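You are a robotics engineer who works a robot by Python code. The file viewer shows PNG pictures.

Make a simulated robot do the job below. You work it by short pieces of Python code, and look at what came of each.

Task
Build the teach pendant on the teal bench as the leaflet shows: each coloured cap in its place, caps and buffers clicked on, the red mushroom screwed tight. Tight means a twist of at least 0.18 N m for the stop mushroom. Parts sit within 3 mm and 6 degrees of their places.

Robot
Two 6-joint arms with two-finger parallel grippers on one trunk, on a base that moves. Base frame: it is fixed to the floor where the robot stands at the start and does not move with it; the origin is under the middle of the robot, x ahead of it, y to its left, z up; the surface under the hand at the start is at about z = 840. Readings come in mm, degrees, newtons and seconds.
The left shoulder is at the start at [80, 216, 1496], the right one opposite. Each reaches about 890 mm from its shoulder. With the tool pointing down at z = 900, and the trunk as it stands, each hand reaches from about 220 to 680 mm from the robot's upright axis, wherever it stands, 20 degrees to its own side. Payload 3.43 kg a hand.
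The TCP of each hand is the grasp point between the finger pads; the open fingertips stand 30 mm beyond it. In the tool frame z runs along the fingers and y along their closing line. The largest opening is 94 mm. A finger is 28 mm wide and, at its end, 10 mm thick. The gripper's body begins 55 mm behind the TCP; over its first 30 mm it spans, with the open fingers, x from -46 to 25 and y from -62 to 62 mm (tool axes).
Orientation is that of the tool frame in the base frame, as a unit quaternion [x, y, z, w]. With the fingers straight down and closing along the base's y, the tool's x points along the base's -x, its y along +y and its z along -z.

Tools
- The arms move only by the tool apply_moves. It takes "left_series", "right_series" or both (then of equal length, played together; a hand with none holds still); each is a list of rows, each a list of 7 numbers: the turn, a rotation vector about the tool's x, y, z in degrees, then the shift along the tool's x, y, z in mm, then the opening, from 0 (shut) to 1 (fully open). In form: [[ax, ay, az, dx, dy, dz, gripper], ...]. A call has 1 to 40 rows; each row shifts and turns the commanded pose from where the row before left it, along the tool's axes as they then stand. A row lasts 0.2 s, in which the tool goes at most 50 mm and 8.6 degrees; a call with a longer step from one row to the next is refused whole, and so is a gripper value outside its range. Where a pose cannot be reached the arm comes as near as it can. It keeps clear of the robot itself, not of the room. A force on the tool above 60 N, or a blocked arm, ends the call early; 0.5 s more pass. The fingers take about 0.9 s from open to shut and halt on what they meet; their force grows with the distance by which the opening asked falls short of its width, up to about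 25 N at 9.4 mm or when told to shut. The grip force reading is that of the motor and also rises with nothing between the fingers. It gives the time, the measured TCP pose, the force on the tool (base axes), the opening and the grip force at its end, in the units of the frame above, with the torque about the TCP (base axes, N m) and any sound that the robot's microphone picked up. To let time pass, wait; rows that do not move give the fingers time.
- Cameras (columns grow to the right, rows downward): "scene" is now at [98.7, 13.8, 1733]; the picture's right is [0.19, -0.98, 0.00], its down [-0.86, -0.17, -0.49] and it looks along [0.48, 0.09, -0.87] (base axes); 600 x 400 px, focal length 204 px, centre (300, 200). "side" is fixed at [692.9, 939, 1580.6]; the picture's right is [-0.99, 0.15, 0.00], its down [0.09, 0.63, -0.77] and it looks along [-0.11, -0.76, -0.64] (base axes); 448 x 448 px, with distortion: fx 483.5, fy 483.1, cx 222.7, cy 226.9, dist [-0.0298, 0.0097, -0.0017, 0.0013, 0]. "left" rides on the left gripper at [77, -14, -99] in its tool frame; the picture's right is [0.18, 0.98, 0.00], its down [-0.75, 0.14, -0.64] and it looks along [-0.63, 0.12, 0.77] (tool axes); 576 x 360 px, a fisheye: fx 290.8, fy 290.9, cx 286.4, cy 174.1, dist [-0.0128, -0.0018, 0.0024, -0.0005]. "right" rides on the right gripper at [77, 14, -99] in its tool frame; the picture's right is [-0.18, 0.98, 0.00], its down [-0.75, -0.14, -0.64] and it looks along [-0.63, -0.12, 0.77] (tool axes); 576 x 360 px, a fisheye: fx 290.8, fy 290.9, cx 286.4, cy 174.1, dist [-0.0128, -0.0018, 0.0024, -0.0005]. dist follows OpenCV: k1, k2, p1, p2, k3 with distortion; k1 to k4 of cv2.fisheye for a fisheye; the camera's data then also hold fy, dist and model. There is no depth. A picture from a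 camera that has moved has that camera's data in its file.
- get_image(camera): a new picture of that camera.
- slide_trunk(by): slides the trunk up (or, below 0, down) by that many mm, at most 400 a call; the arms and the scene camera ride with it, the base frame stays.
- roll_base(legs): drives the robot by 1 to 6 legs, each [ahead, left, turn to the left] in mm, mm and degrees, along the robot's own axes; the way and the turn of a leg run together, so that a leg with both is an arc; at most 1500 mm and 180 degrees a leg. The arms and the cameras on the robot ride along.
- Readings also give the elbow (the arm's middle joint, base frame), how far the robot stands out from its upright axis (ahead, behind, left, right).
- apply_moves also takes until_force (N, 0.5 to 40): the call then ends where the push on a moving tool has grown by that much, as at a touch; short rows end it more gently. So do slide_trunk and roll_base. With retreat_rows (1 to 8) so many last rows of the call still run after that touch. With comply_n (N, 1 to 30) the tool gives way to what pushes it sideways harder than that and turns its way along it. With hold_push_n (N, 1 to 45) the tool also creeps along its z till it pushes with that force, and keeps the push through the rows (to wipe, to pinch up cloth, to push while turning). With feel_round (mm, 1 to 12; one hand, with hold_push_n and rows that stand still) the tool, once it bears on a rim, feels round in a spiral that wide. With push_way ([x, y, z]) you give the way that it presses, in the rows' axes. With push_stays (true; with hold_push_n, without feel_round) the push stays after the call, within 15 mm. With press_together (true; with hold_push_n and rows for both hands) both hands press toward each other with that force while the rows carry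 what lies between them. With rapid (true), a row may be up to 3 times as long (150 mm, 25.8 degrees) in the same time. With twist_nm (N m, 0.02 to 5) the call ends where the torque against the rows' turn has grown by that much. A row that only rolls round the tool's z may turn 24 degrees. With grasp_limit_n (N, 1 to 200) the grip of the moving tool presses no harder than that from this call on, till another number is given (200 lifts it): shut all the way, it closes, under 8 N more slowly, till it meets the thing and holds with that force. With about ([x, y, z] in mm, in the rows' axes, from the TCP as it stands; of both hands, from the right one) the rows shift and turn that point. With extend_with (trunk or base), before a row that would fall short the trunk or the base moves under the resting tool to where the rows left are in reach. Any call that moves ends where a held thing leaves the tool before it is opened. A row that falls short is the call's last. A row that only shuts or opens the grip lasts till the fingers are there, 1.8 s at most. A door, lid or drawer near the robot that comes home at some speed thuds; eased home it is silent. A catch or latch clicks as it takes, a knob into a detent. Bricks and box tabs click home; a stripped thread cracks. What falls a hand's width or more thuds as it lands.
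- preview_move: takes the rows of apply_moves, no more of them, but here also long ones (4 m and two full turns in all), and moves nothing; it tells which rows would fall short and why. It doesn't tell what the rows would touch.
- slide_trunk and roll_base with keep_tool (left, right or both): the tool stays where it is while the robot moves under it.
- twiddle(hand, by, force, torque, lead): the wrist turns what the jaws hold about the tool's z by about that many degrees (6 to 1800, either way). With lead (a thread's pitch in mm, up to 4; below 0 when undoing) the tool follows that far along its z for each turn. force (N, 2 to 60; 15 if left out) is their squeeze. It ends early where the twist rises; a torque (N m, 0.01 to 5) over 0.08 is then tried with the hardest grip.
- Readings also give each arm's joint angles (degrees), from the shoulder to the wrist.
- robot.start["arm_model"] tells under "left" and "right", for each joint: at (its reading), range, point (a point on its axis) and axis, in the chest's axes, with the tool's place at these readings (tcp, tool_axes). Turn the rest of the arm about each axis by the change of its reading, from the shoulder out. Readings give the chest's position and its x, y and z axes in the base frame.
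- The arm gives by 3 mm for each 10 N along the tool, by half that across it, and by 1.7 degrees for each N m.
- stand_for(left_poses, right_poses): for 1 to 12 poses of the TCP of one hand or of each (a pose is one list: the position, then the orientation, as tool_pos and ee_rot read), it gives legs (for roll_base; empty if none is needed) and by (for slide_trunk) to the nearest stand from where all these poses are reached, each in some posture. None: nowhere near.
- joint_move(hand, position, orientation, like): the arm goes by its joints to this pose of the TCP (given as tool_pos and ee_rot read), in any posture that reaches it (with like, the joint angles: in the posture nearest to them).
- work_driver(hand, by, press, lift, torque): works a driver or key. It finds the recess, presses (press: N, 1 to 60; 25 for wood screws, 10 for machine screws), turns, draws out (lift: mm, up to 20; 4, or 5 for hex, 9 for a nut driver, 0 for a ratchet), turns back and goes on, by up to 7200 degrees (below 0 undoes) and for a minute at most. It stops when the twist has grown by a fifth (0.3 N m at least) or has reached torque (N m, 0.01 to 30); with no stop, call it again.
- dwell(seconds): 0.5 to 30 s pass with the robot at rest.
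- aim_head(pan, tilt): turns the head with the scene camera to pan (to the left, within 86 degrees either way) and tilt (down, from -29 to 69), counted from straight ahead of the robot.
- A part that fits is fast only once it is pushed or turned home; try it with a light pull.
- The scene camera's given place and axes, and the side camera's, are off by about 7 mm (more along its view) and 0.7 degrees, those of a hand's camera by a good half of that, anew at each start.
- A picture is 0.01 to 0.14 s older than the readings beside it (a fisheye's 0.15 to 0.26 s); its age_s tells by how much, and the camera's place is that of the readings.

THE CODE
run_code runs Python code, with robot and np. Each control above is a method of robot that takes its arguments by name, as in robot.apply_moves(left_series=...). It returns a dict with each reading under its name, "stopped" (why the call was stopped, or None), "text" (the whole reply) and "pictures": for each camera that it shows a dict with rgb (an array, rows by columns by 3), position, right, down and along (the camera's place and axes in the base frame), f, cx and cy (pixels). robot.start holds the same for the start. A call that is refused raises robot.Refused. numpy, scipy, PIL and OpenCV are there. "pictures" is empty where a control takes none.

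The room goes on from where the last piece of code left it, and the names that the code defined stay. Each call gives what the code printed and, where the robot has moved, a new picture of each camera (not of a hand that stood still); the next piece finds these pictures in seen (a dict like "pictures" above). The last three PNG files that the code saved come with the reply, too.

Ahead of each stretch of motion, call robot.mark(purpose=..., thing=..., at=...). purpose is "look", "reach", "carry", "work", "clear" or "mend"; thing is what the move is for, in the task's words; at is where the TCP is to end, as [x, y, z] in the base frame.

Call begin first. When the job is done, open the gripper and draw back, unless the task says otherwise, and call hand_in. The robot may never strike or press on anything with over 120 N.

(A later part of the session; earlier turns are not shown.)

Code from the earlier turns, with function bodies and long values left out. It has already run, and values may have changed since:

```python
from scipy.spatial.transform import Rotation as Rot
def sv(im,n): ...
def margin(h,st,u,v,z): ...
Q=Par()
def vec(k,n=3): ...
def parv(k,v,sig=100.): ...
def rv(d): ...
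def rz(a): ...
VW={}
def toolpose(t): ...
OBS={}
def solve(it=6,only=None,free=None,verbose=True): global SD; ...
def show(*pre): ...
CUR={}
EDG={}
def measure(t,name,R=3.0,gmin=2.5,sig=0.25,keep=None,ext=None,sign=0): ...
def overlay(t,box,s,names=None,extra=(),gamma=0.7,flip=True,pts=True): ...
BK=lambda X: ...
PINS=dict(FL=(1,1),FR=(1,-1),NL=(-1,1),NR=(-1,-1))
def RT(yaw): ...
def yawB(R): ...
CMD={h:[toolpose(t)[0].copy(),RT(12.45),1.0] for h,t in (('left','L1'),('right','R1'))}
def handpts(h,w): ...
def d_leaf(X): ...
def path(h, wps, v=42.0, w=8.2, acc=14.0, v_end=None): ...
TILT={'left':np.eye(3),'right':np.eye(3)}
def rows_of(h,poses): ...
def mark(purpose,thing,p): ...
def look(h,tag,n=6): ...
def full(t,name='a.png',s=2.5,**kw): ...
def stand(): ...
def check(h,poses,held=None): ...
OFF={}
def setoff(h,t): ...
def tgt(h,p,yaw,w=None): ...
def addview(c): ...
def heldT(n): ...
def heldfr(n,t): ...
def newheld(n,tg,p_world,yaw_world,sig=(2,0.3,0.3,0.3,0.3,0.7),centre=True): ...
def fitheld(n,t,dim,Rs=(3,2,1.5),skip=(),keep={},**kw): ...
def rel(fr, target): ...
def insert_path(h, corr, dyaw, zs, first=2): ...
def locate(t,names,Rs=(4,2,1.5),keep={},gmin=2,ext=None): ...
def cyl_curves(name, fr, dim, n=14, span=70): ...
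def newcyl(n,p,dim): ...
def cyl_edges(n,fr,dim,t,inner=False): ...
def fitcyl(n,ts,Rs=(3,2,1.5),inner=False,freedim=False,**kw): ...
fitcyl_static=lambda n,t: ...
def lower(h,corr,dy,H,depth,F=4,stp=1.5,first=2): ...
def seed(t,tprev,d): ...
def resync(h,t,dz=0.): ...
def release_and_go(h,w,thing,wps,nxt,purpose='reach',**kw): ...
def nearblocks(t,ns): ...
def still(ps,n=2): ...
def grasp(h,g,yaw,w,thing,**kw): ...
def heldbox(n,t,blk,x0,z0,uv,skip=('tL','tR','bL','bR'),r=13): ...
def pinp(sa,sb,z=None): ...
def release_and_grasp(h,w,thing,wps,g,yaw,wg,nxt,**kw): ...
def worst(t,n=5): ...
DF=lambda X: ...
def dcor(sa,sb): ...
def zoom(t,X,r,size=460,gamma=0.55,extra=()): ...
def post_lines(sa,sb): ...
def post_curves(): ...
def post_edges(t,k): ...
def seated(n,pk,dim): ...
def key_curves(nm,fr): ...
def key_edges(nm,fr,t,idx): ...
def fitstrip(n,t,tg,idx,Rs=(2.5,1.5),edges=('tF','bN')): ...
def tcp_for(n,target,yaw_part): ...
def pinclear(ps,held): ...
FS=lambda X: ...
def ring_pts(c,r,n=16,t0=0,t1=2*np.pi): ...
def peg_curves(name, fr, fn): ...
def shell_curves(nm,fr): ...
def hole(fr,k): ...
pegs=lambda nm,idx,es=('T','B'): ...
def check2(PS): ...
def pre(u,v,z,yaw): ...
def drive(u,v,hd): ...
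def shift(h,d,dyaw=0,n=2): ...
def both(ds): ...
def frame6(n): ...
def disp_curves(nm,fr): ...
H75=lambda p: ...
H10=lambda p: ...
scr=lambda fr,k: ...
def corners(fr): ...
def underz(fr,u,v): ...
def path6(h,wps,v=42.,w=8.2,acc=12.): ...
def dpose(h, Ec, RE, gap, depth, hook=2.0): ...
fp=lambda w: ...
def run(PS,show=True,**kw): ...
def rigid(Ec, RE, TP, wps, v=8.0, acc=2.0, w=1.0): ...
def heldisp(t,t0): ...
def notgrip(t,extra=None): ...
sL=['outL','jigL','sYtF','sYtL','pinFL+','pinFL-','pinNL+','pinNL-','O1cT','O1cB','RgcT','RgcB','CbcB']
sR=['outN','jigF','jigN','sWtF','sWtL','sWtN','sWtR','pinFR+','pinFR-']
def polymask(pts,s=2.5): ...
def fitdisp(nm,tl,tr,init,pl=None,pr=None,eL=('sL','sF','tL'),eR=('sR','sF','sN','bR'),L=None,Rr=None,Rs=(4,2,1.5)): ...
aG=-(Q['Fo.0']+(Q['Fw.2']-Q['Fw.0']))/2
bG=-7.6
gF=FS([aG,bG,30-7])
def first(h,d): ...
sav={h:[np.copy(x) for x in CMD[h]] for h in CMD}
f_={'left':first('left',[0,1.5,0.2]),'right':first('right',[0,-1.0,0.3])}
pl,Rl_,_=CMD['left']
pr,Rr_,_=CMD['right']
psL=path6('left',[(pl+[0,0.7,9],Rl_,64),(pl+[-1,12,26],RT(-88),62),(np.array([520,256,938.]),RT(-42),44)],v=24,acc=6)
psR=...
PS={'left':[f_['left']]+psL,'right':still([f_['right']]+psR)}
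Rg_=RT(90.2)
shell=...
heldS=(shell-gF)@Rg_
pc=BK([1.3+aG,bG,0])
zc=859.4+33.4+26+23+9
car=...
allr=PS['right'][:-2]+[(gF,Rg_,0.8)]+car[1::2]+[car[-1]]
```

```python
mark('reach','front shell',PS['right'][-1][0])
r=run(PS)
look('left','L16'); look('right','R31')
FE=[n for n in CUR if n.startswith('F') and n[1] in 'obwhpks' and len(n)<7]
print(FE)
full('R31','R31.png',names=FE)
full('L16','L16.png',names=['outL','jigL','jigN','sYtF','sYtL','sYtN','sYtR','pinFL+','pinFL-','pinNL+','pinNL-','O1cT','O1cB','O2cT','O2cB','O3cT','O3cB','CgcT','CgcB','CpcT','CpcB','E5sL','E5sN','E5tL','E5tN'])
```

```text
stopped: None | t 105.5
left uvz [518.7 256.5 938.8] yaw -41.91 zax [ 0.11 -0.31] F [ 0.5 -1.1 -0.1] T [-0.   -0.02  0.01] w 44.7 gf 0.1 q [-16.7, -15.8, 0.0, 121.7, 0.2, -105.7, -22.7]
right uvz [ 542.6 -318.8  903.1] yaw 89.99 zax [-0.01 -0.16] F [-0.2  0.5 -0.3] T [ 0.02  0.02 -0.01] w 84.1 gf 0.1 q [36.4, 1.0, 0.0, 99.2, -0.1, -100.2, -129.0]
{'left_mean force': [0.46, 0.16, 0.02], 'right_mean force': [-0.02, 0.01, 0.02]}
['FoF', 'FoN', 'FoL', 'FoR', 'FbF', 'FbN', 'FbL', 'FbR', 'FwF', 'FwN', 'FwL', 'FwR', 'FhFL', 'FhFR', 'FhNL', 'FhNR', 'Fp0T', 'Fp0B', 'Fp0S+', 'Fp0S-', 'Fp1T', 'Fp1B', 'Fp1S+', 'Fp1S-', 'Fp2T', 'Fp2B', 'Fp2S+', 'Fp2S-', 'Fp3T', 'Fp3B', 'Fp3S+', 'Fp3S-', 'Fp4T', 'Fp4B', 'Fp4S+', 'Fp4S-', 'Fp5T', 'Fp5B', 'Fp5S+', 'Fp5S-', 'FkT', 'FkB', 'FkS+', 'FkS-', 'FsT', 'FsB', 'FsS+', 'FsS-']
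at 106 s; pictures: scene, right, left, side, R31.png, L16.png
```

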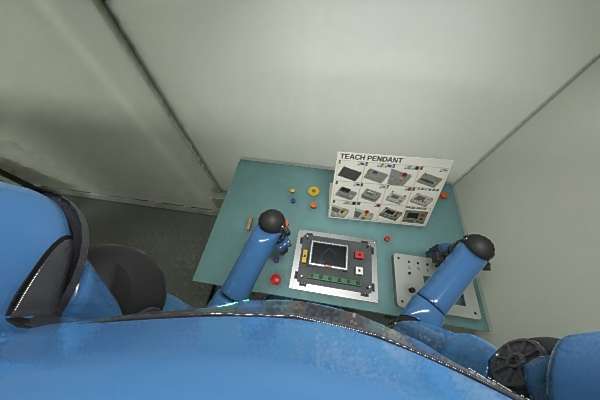

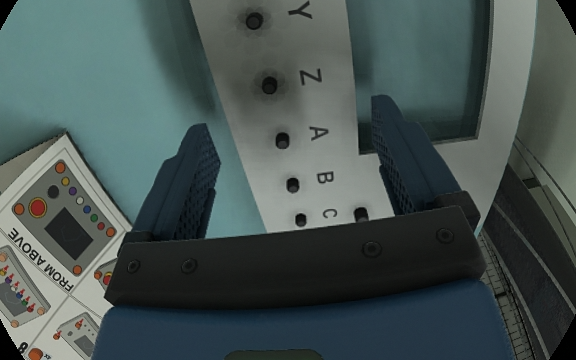

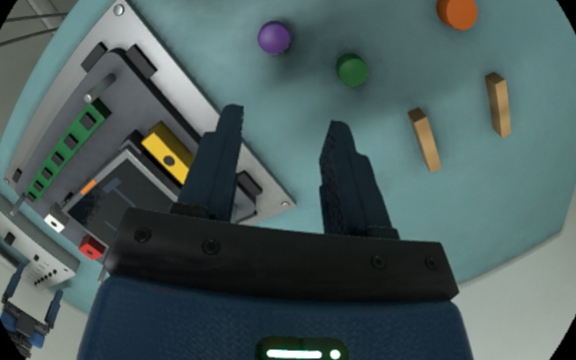

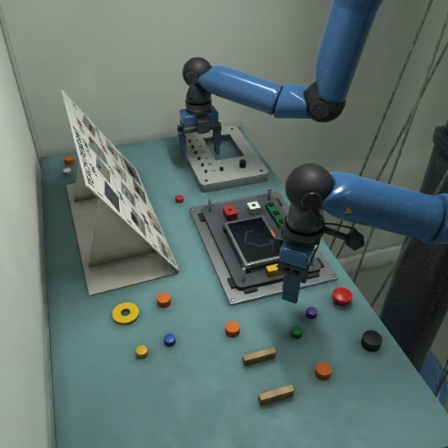

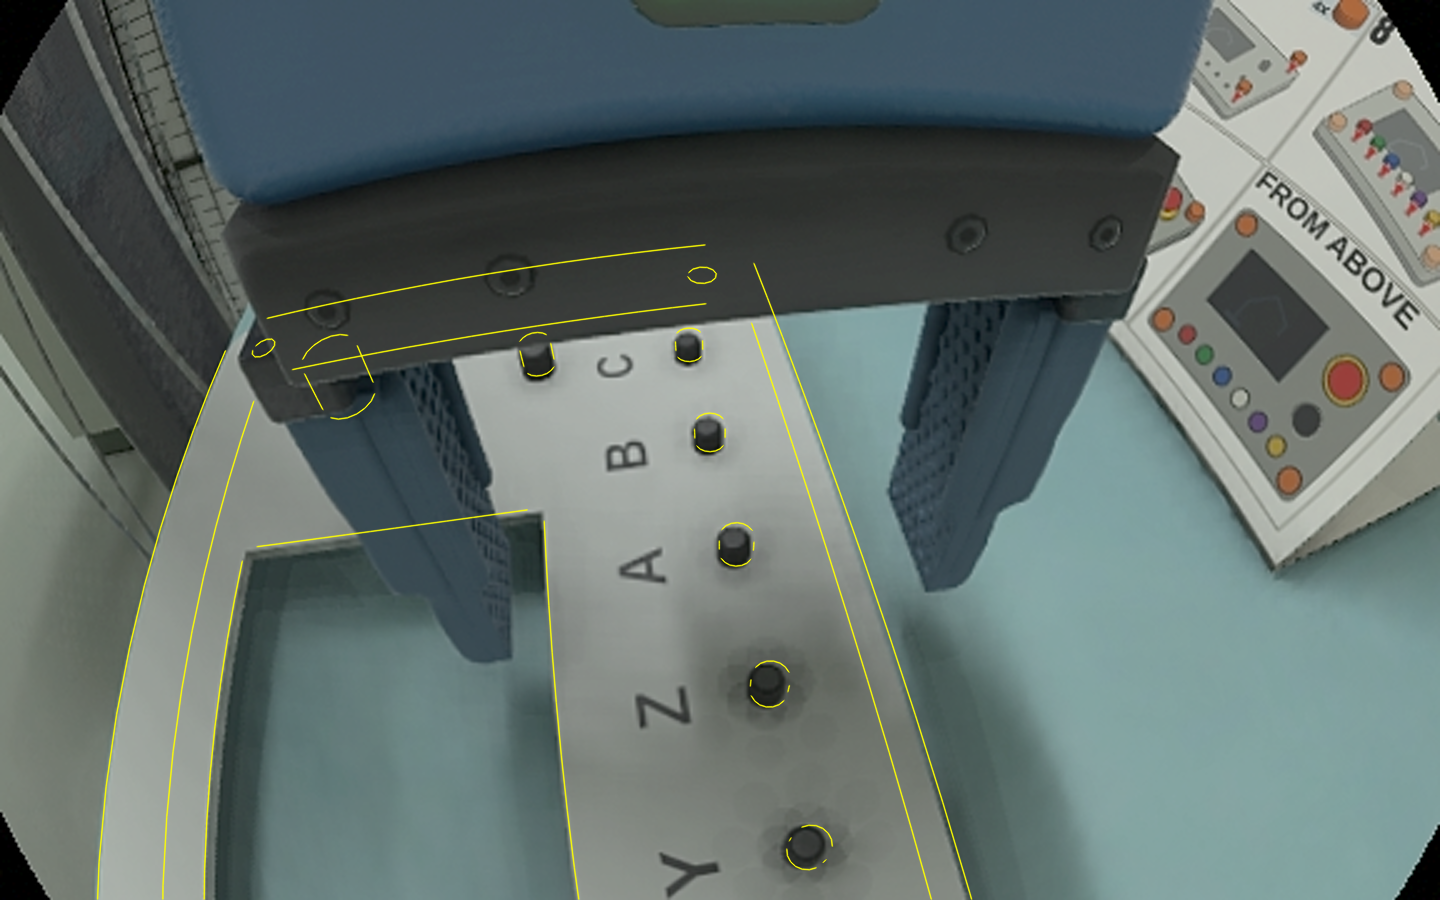

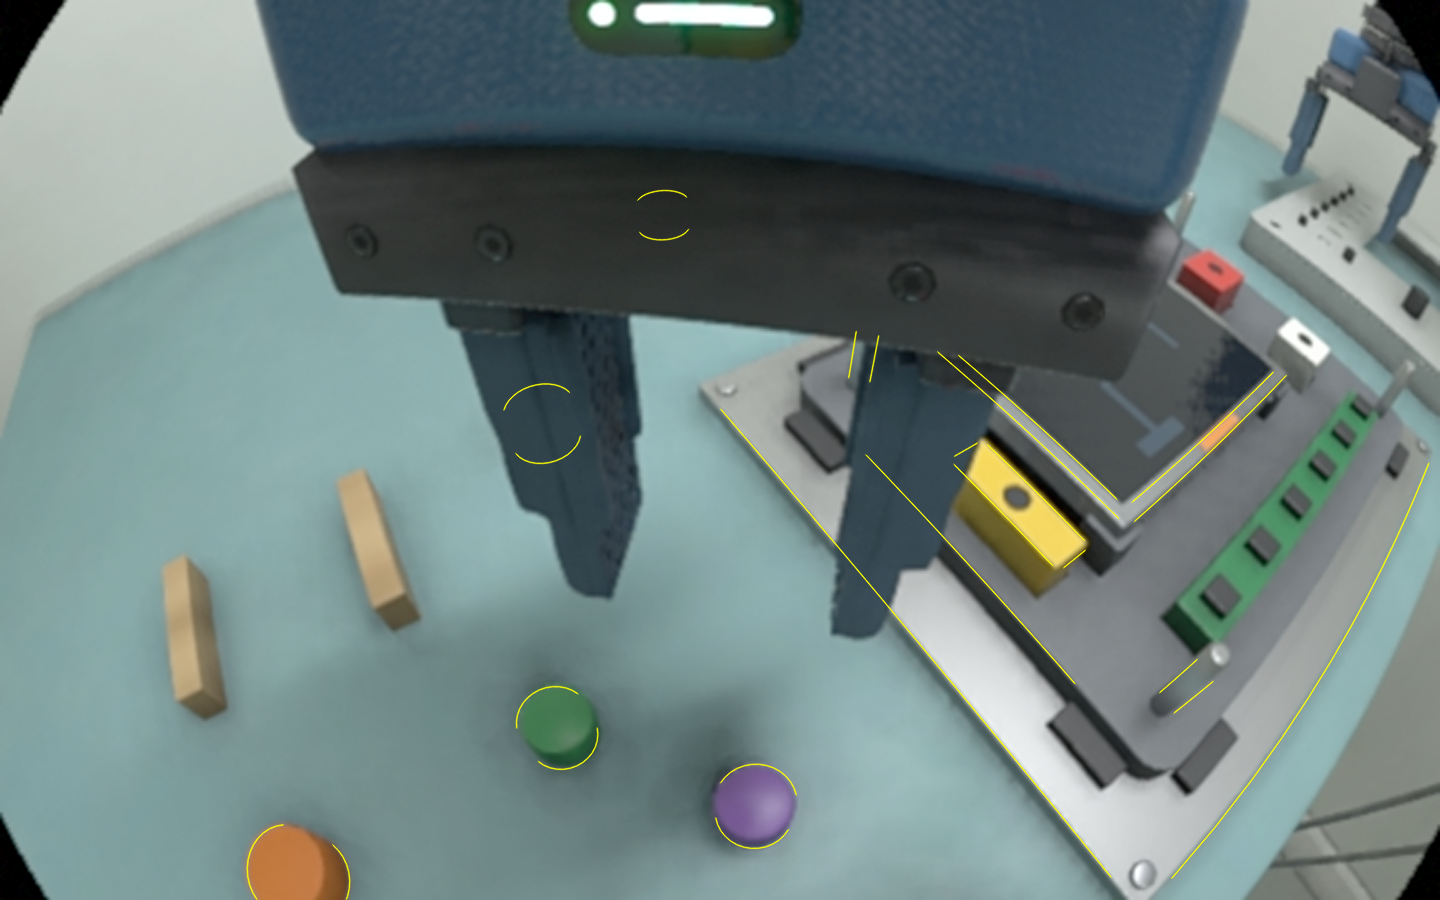

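```python
nF=['FoF','FoN','FwF','FwN','FwR']+[f'Fp{i}{s}' for i in range(1,6) for s in ('T','B','S+','S-')]+['FkB','FkS+','FkS-']
locate('R31',nF,Rs=(3,2,1.5)); worst('R31'); print(setoff('right','R31'),vec('dR31',6).round(2),toolpose('R31')[0].round(1))
nL16=['jigL','jigN','outL','sYtL','sYtN','sYtR','pinNL+','pinNL-','O3cT','O3cB','CpcT','CpcB']
locate('L16',nL16,Rs=(3,2,1.5)); worst('L16'); print(setoff('left','L16'),vec('dL16',6).round(2))
parv('E6',list(vec('E5',6)),[2,2,2,1,1,1]); disp_curves('E6',frame6('E6'))
for R_ in (2,1.5):
    for n in ('E6sL','E6sN','E6sR','E6tL','E6tN'): measure('L16',n,R_)
    solve(5,only=lambda k:k[0]=='L16',free=lambda p:p.startswith('E6.'),verbose=False)
show('E6')
ps=path('right',[tgt('right',gF,90.2,85)],v=8,acc=4); print(np.array([p for p,R,g in ps]).round(1))
```

```text
[(0.75, 'FkB'), (0.67, 'FkS-'), (0.63, 'FwR'), (0.53, 'Fp1S+'), (0.52, 'FoF')]
[ 1.04290744 -0.39047961 -0.44337934 -0.06376294] [ 0.51 -0.49  1.79  0.13 -0.13  0.13] [ 543.3 -319.2  905.6]
[(0.69, 'jigN'), (0.61, 'CpcT'), (0.55, 'sYtN'), (0.5, 'sYtR'), (0.42, 'CpcB')]
[-2.29669421 -0.09873775  0.67763772 -0.05466536] [-0.55 -0.48 -0.1   0.13 -0.02 -0.12]
E6.0=525.68(0.29) E6.1=67.49(1.52) E6.2=869.77(1.12) E6.3=0.17(0.17) E6.4=0.42(0.29) E6.5=0.55(0.46)
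[[ 542.  -318.8  903.2]
 [ 541.7 -318.6  897.7]
 [ 541.3 -318.5  892.1]
 [ 541.2 -318.5  889.4]]
at 106 s; pictures: none, as the robot has not moved
```

```python
c=(ps[-1][0],ps[-1][1],0.0)
mark('reach','front shell',gF)
r=run({'right':ps+[c,c]},grasp_limit_n=200)
look('right','R32')
parv('F2',list(vec('F',4))+[0,0],[1.5,1.5,0.5,0.5,0.3,0.3]); F2=frame6('F2'); shell_curves('F2',F2)
locate('R32',nF,Rs=(3,2,1.5)); worst('R32'); p,R=toolpose('R32'); print(p.round(1),yawB(R),vec('dR32',6).round(2))
full('R32','R32.png',names=nF)
```

```text
stopped: None | t 107.7
right uvz [ 542.2 -318.3  887.8] yaw 90.48 zax [-0.07  0.09] F [-0.1  0.1  0.8] T [-0.01 -0.02 -0.04] w 70.8 gf 25.0 q [36.3, 0.8, 0.0, 96.6, -0.1, -97.5, -129.4]
{'left_mean force': [0.05, 0.06, 0.17], 'right_mean force': [-0.02, -0.14, 0.87]}
[(0.65, 'Fp2T'), (0.56, 'Fp1S-'), (0.48, 'FwR'), (0.46, 'Fp1S+'), (0.44, 'Fp1T')]
[ 542.2 -318.8  889.4] 90.51272404347212 [ 0.07 -0.83  1.21  0.01 -0.03  0.03]
at 108 s; pictures: scene, right, side, R32.png
```

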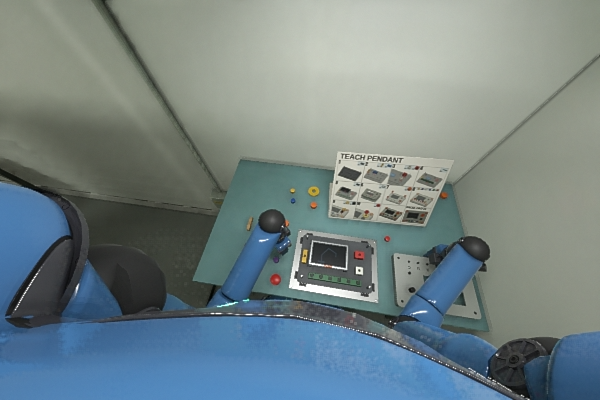

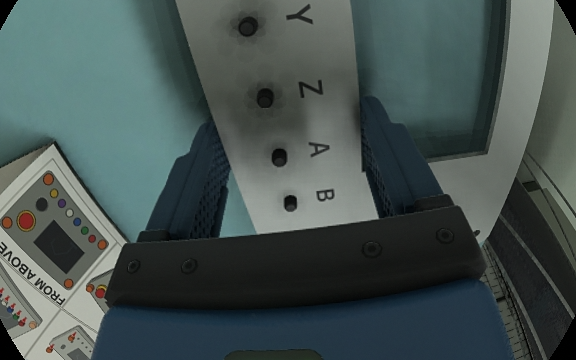

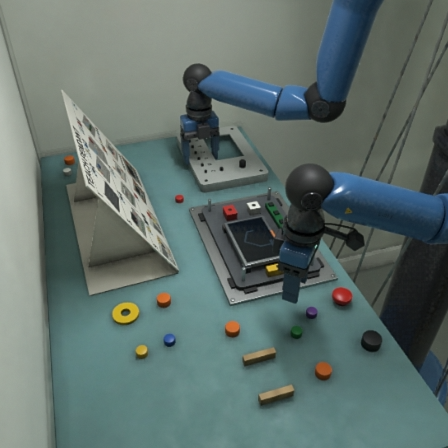

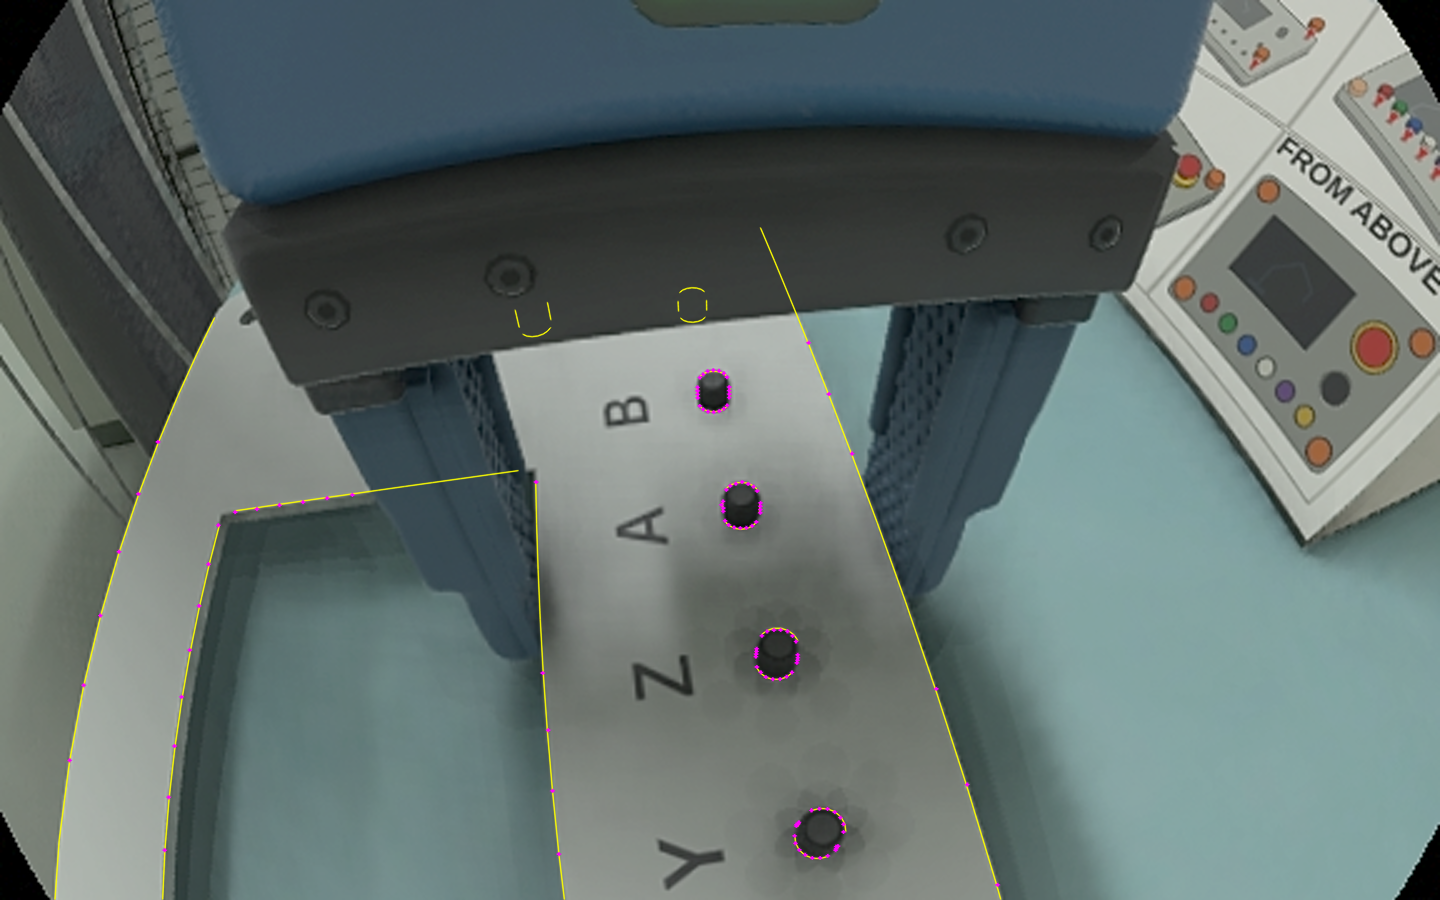

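```python
setoff('right','R32'); OFF['right'][3]=0.2; print(OFF['right'])
ps=still(path('right',[tgt('right',gF+[0,0,24],90.4)],v=10,acc=4))
mark('carry','front shell',gF+[0,0,24])
r=run({'right':ps})
look('right','R33')
p0,R0=toolpose('R32'); 
def inhand(t,t0,fr0):
    p0,R0=toolpose(t0); p,R=toolpose(t); o=fr0([0,0,0]); M=np.stack([fr0(e)-o for e in np.eye(3)],1)
    return p+R@R0.T@(o-p0),R@R0.T@M
def set6(nm,c,M,sig):
    yaw=np.degrees(np.arctan2(M[1,0],M[0,0])); tl=np.degrees(Rot.from_matrix(rz(yaw).T@M).as_rotvec())
    parv(nm,[*c,yaw,tl[0],tl[1]],sig); return frame6(nm)
F3=set6('F3',*inhand('R33','R32',FS),[1,1,1.5,0.5,1.5,1.5]); shell_curves('F3',F3); show('F3')
nH=['oF','oN','wF','wN','wR']+[f'p{i}{s}' for i in range(1,5) for s in ('T','B','S+','S-')]
for R_ in (4,2,1.5):
    for n in nH: measure('R33','F3'+n,R_)
    solve(5,only=lambda k:k[0]=='R33',free=lambda p:p.startswith('F3.'),verbose=False)
show('F3'); worst('R33'); full('R33','R33.png')
```

```text
[ 0.99598191 -0.34688171 -0.00832109  0.2       ]
stopped: None | t 109.0
right uvz [ 544.2 -318.8  912.5] yaw 90.57 zax [ 0.07 -0.09] F [ 0.2 -0.5 -3.1] T [ 0.03 -0.12 -0.01] w 70.8 gf 24.8 q [36.5, 1.0, 0.0, 100.7, 0.0, -101.6, -129.5]
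{'left_mean force': [-0.12, 0.27, 0.08], 'right_mean force': [-0.28, 0.02, -2.93]}
F3.0=484.58(0.00) F3.1=-327.04(0.00) F3.2=889.03(0.00) F3.3=-179.75(0.00) F3.4=0.09(0.00) F3.5=0.16(0.00)
F3.0=484.61(0.03) F3.1=-327.00(0.06) F3.2=889.00(0.07) F3.3=-179.75(0.03) F3.4=0.08(0.09) F3.5=0.11(0.06)
[(0.57, 'F3p2T'), (0.56, 'F3wR'), (0.52, 'F3p1S-'), (0.49, 'F3p1T'), (0.46, 'F3p1S+')]
at 109 s; pictures: scene, right, side, R33.png
```

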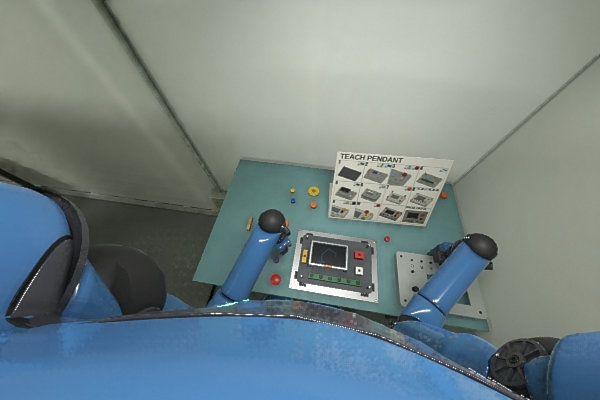

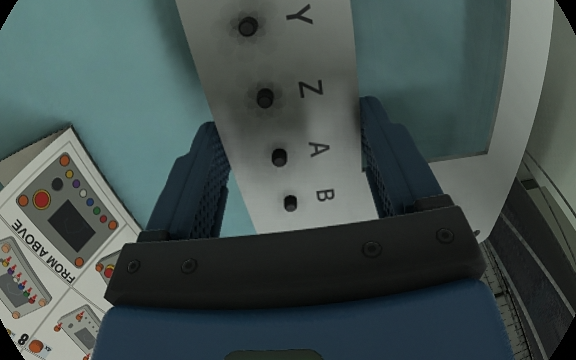

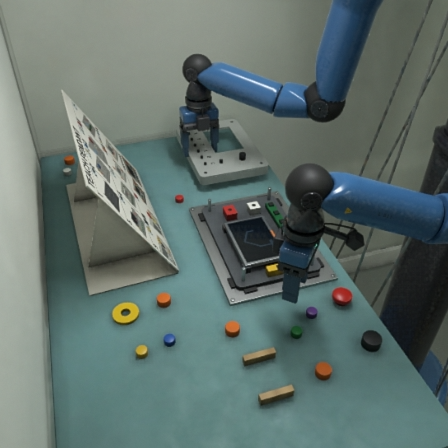

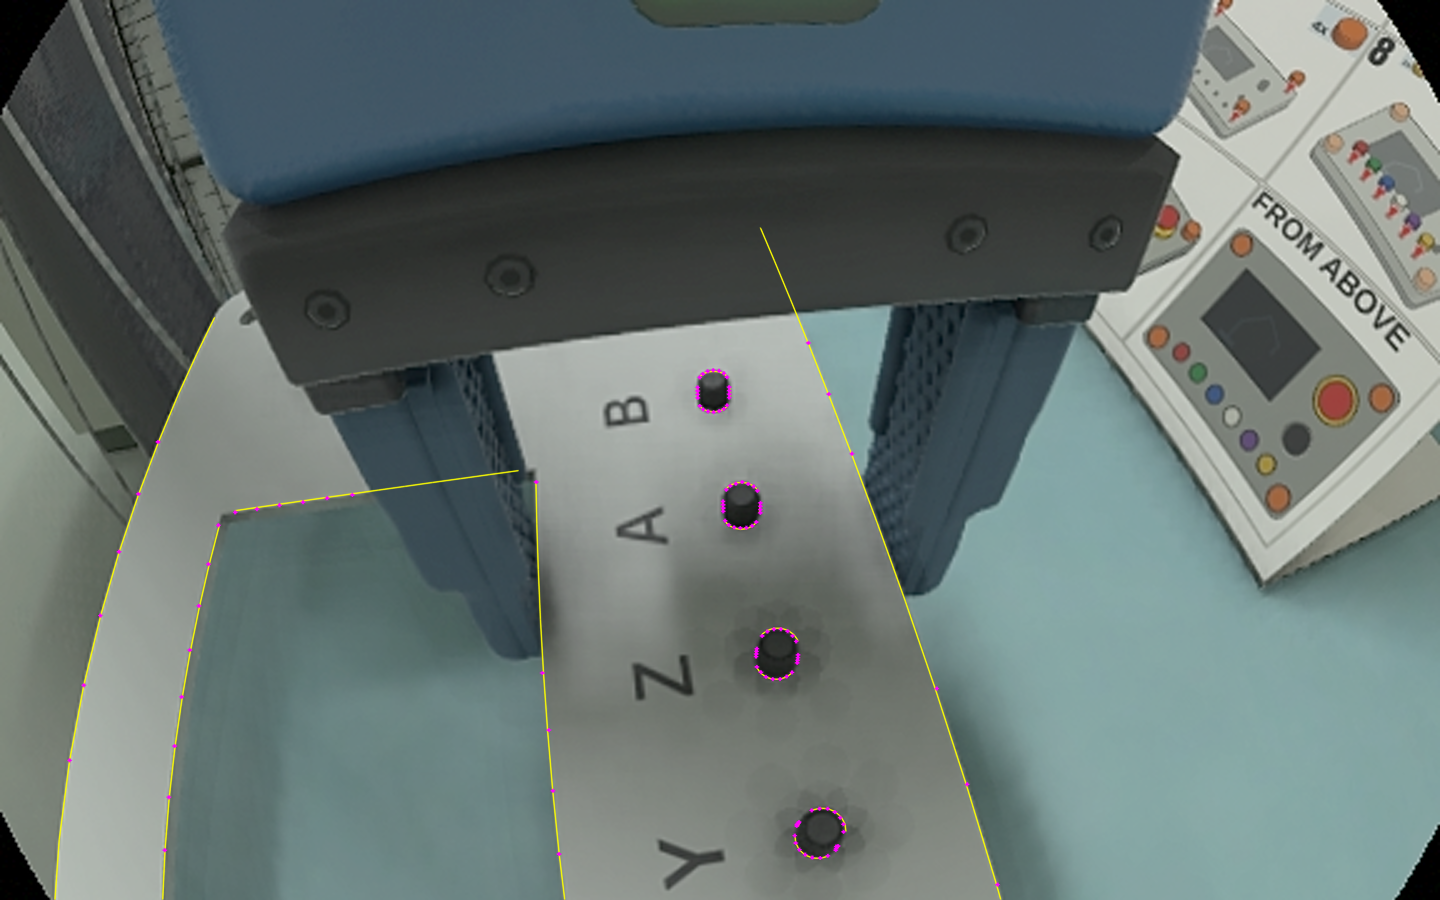

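```python
p,R=toolpose('R33'); o=F3([0,0,0]); yT=yawB(R); rot=Q['B.3']-(Q['F3.3']+360); print(yT,rot)
pinC=np.mean([pinp(sa,sb) for sa,sb in PINS.values()],0); print(pinC)
heldS=(np.array([F3([a,b,z]) for z in (0,-26) for a,b in [(a,b) for a in np.linspace(-95,95,21) for b in (-140,140)]+[(a,b) for b in np.linspace(-140,140,29) for a in (-95,95)]])-p)@R
pc=np.r_[pinC[:2],859.4+26]+rz(rot)@(p-o); print('seated TCP',pc)
zc=pc[2]+33.4+9; OFF['right']=np.array([0.5,0,0,0.15])
car=path('right',[tgt('right',q[:3],q[3]) for q in [(540,-300,zc-9,86),(522,-240,zc,55),(490,-165,zc,10),(456,-70,zc,-48),(pc[0],pc[1]-22,zc,-82),(pc[0],pc[1]-2,zc-7,yT+rot+0.6),(pc[0],pc[1],pc[2]+17.5,yT+rot)]],v=28,w=6.6,acc=6)
print(len(car),check('right',car,heldS),[float(pinclear([c],heldS)) for c in car])
for p_,R_,g in car[::3]+car[-3:]:
    X=heldS@R_.T+p_; print(p_.round(0),round(yawB(R_)),'u',X[:,0].min().round(),X[:,0].max().round(),'v',X[:,1].min().round(),X[:,1].max().round(),'zb',X[:,2].min().round(),'leaf',d_leaf(X).min().round(),'arm',round(margin('right',stand(),*p_)))
```

```text
90.56138861376968 -180.18966837520836
[507.75351932  37.63232715 892.80806704]
seated TCP [448.55122635  29.93124245 909.01300805]
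33 {'leaf': 75, 'wallR': 48, 'wallF': 326, 'other': 45, 'tipz': 888, 'arm': 27} [94.1, 86.6, 71.1, 44.7, 17.9, 7.9, 10.0, 10.6, 9.2, 8.9, 8.8, 9.2, 13.1, 18.2, 23.0, 26.7, 29.4, 31.3, 32.6, 33.5, 33.8, 24.5, 15.9, 10.2, 9.0, 9.0, 8.9, 8.9, 8.9, 8.0, 12.5, 12.1, 12.0]
[ 541. -316.  918.] 90 u 385.0 578.0 v -464.0 -182.0 zb 868.0 leaf 140.0 arm 59
[ 537. -286.  946.] 80 u 360.0 595.0 v -438.0 -129.0 zb 896.0 leaf 133.0 arm 32
[ 526. -251.  951.] 61 u 319.0 621.0 v -398.0 -60.0 zb 901.0 leaf 112.0 arm 27
[ 513. -218.  951.] 42 u 300.0 635.0 v -343.0 -14.0 zb 902.0 leaf 99.0 arm 28
[ 498. -186.  951.] 23 u 303.0 634.0 v -276.0 7.0 zb 902.0 leaf 101.0 arm 31
[ 485. -155.  951.] 4 u 329.0 620.0 v -199.0 7.0 zb 902.0 leaf 114.0 arm 35
[ 472. -125.  951.] -16 u 321.0 642.0 v -196.0 64.0 zb 902.0 leaf 88.0 arm 39
[461. -94. 951.] -35 u 320.0 658.0 v -200.0 117.0 zb 902.0 leaf 75.0 arm 44
[454. -58. 951.] -54 u 339.0 656.0 v -186.0 152.0 zb 902.0 leaf 78.0 arm 45
[449. -14. 951.] -73 u 373.0 634.0 v -151.0 171.0 zb 902.0 leaf 98.0 arm 43
[448.  28. 944.] -89 u 411.0 603.0 v -104.0 177.0 zb 894.0 leaf 116.0 arm 44
[448.  28. 944.] -89 u 411.0 603.0 v -104.0 177.0 zb 894.0 leaf 116.0 arm 44
[448.  30. 932.] -90 u 412.0 602.0 v -103.0 177.0 zb 883.0 leaf 110.0 arm 55
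[448.  30. 927.] -90 u 412.0 603.0 v -103.0 178.0 zb 877.0 leaf 108.0 arm 60
at 109 s; pictures: none, as the robot has not moved
```

```python
mark('carry','front shell',pc)
r=run({'right':still(car)})
look('right','R34'); look('left','L17')
F4=set6('F4',*inhand('R34','R33',F3),[1.5,1.5,1.5,0.5,0.7,0.7]); shell_curves('F4',F4); show('F4')
full('R34','R34.png',names=['F4'+n for n in nH+['hFR','hNR']]+['jigN','jigF','E6sF','E6sN','E6sR'])
for i in range(6): Q[f'dL17.{i}']=Q[f'dL16.{i}']
full('L17','L17.png',names=['F4'+n for n in ['oL','oN','bL','bN','hNL','wN','wL']+[f'p{i}{s}' for i in range(6) for s in ('T','B')]]+['jigN','jigL','outL','O3cT','O3cB','CpcT','CpcB'])
```

```text
stopped: None | t 116.3
right uvz [448.4  30.7 926.6] yaw -89.68 zax [-0.01 -0.16] F [-0.7 -0.4 -2.5] T [-0.01  0.17 -0.01] w 70.8 gf 24.8 q [-35.6, -21.1, 0.0, 123.5, -0.3, -102.4, 122.8]
{'left_mean force': [0.15, -0.33, -0.11], 'right_mean force': [0.07, 0.14, -3.29]}
F4.0=507.31(0.00) F4.1=37.95(0.00) F4.2=903.25(0.00) F4.3=0.02(0.00) F4.4=-0.13(0.00) F4.5=-0.01(0.00)
at 116 s; pictures: scene, right, side, R34.png, L17.png
```

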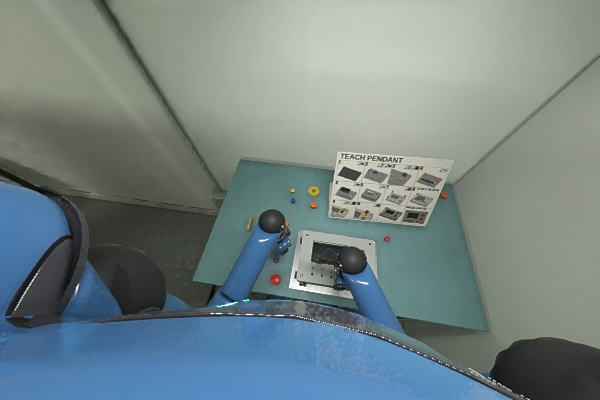

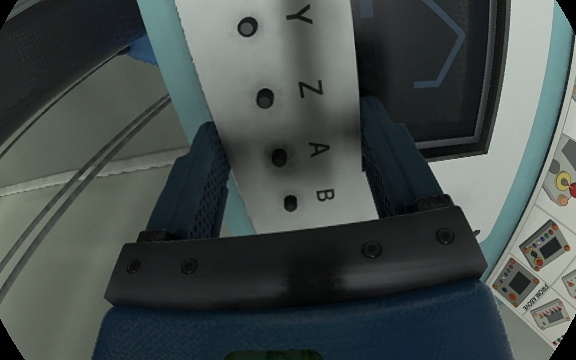

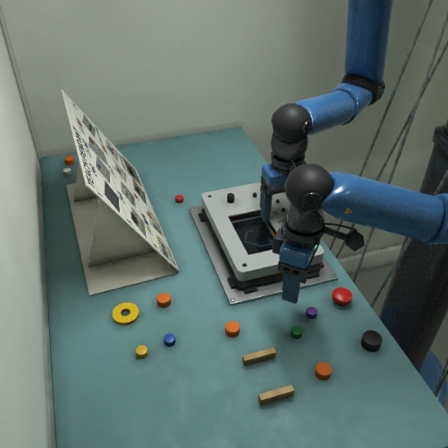

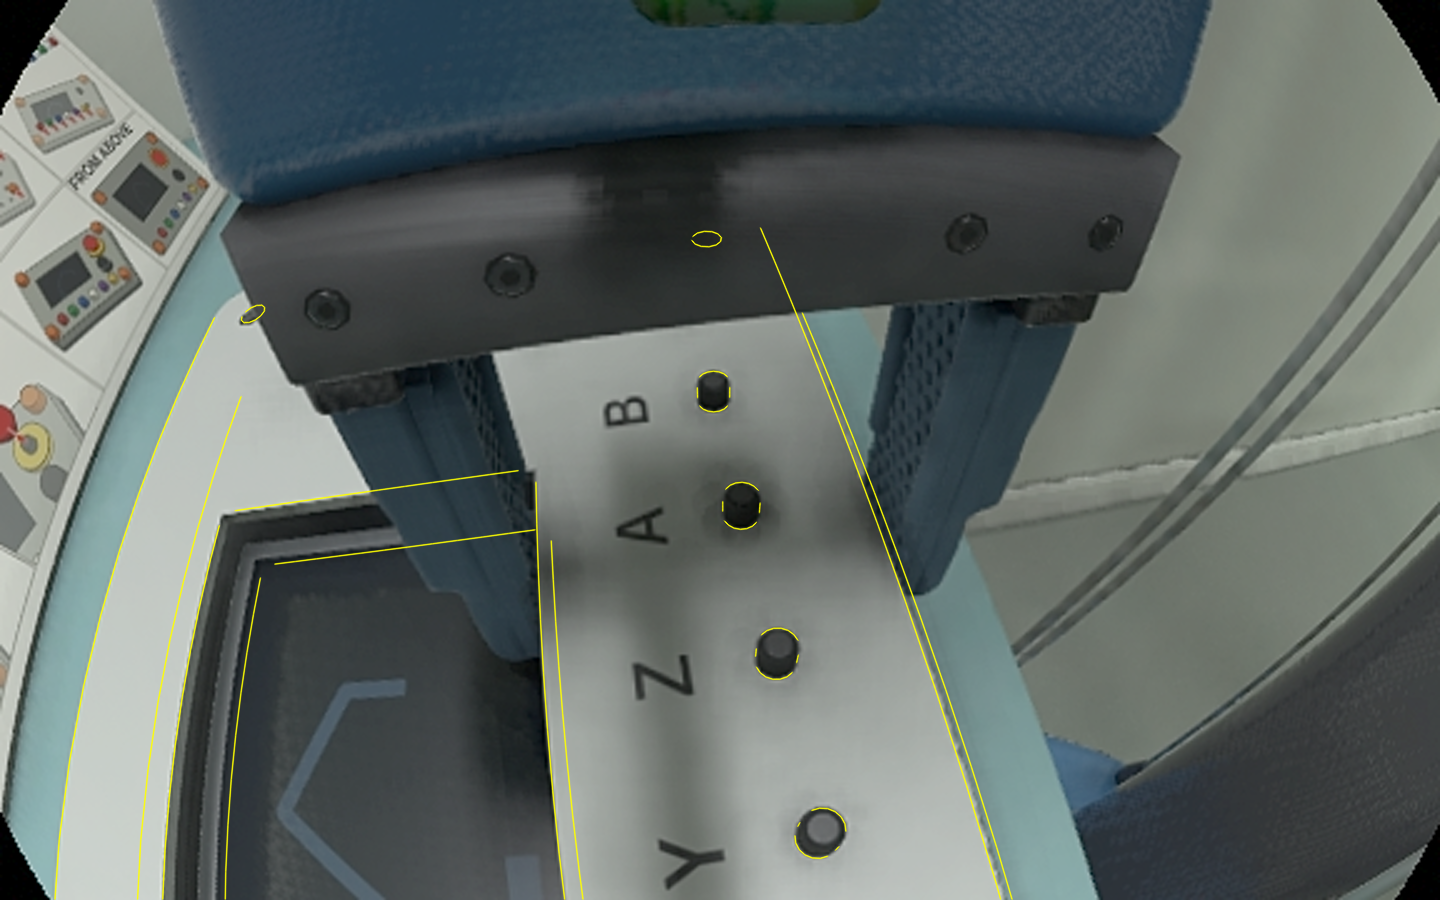

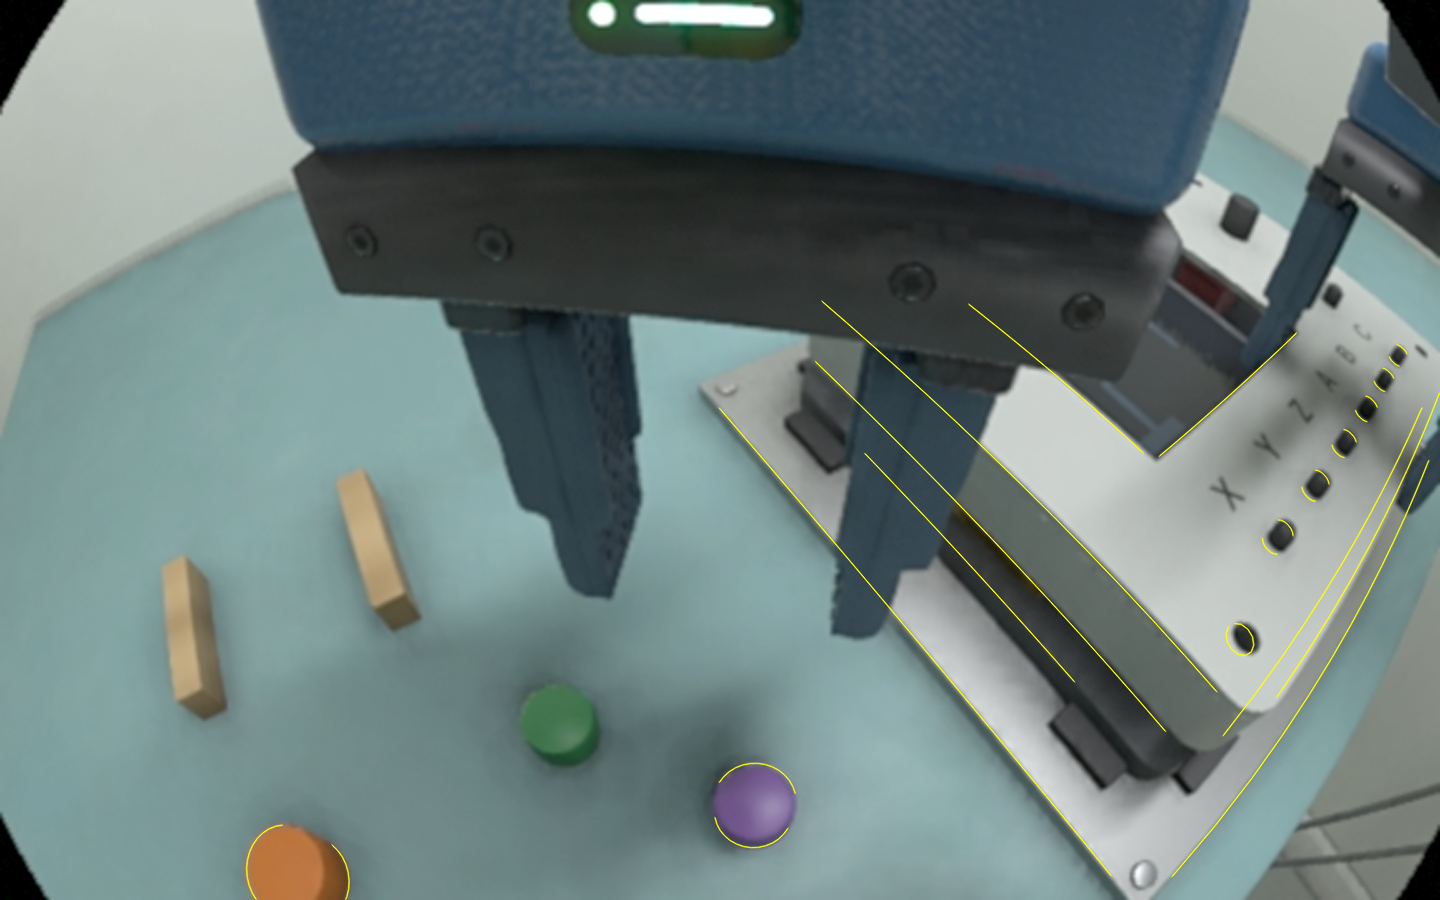

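```python
for k in [k for k in OBS if k[0]=='L16' and k[1].startswith('E6')]: OBS.pop(k); EDG.pop(k,None)
print(VW['L17']['P0']-VW['L16']['P0'], np.abs(VW['L17']['f32'][:120,280:]-VW['L16']['f32'][:120,280:]).mean())
def same(t1,t2,s=0.03):
    def res():
        p1,R1=toolpose(t1); p2,R2=toolpose(t2); return np.r_[(p1-p2)/s,np.degrees(Rot.from_matrix(R1@R2.T).as_rotvec())/(s/3)]
    res.sc=1e3; OBS[(t1,'same')]=res
same('L17','L16',0.1)
nL17=['F4'+n for n in ['oL','bL','hNL','wN','wL']+[f'p{i}{s}' for i in range(6) for s in ('T','B','S+','S-')]+['sT','sB','sS+','sS-','kT','kB']]
for R_ in (3,2,1.5):
    for n in nL16+['E5sL','E5sN','E5sR','E5tL','E5tN','pinNR+','pinNR-','sWtL','sWtN','sWtR']: measure('L16',n,R_)
    for n in nL17+['jigN','jigL','O3cT','O3cB','CpcT','CpcB']: measure('L17',n,R_)
    for n in ['F4'+n for n in nH+['hFR']]+['E5sF','E5sR','E5tR']: measure('R34',n,R_)
    solve(6,only=lambda k:k[0] in('L15','R30','L16','L17','R34') and not k[1].startswith('h'),free=lambda p:p.startswith(('F4.','E5.','dL15','dR30','dL16.','dL17.','dR34.')),verbose=False)
show('F4'); show('E5'); worst('L16'); worst('L17'); worst('R34'); print(vec('dL16',6).round(2),vec('dR34',6).round(2))
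for k,(sa,sb) in PINS.items(): print(k,(F4([sa*Q['Fh.0'],sb*Q['Fh.1'],0])-pinp(sa,sb)).round(2))
sv(overlay('L17',(0,20,240,280),4),'a.png'); sv(overlay('L16',(0,20,240,280),4),'b.png'); sv(overlay('R34',(330,0,576,250),4),'c.png')
```

```text
[ 0.2006782   0.06526039 -0.25823911] 4.8299255
F4.0=506.50(0.11) F4.1=37.89(0.19) F4.2=903.37(0.17) F4.3=0.18(0.04) F4.4=0.30(0.05) F4.5=0.57(0.06)
E5.0=526.12(0.07) E5.1=66.68(0.11) E5.2=870.16(0.09) E5.3=0.17(0.08) E5.4=-0.22(0.09) E5.5=-0.65(0.14)
[(1.03, 'E5tL'), (0.72, 'jigN'), (0.67, 'sYtR'), (0.67, 'sYtN'), (0.56, 'CpcT')]
[(0.61, 'CpcB'), (0.59, 'CpcT'), (0.58, 'F4kT'), (0.56, 'jigN'), (0.5, 'F4p0B')]
[(0.59, 'F4p1S-'), (0.58, 'F4p3T'), (0.48, 'F4p2T'), (0.41, 'F4oF'), (0.4, 'F4p3S-')]
[-0.56 -0.25  0.03  0.02 -0.07 -0.13] [-0.77 -0.43  0.17  0.03  0.25  0.1 ]
FL [-1.62  0.63 10.45]
FR [-1.03  0.41  9.15]
NL [-1.65 -0.03 11.98]
NR [-0.72  0.03 10.69]
at 116 s; pictures: a.png, b.png, c.png
```

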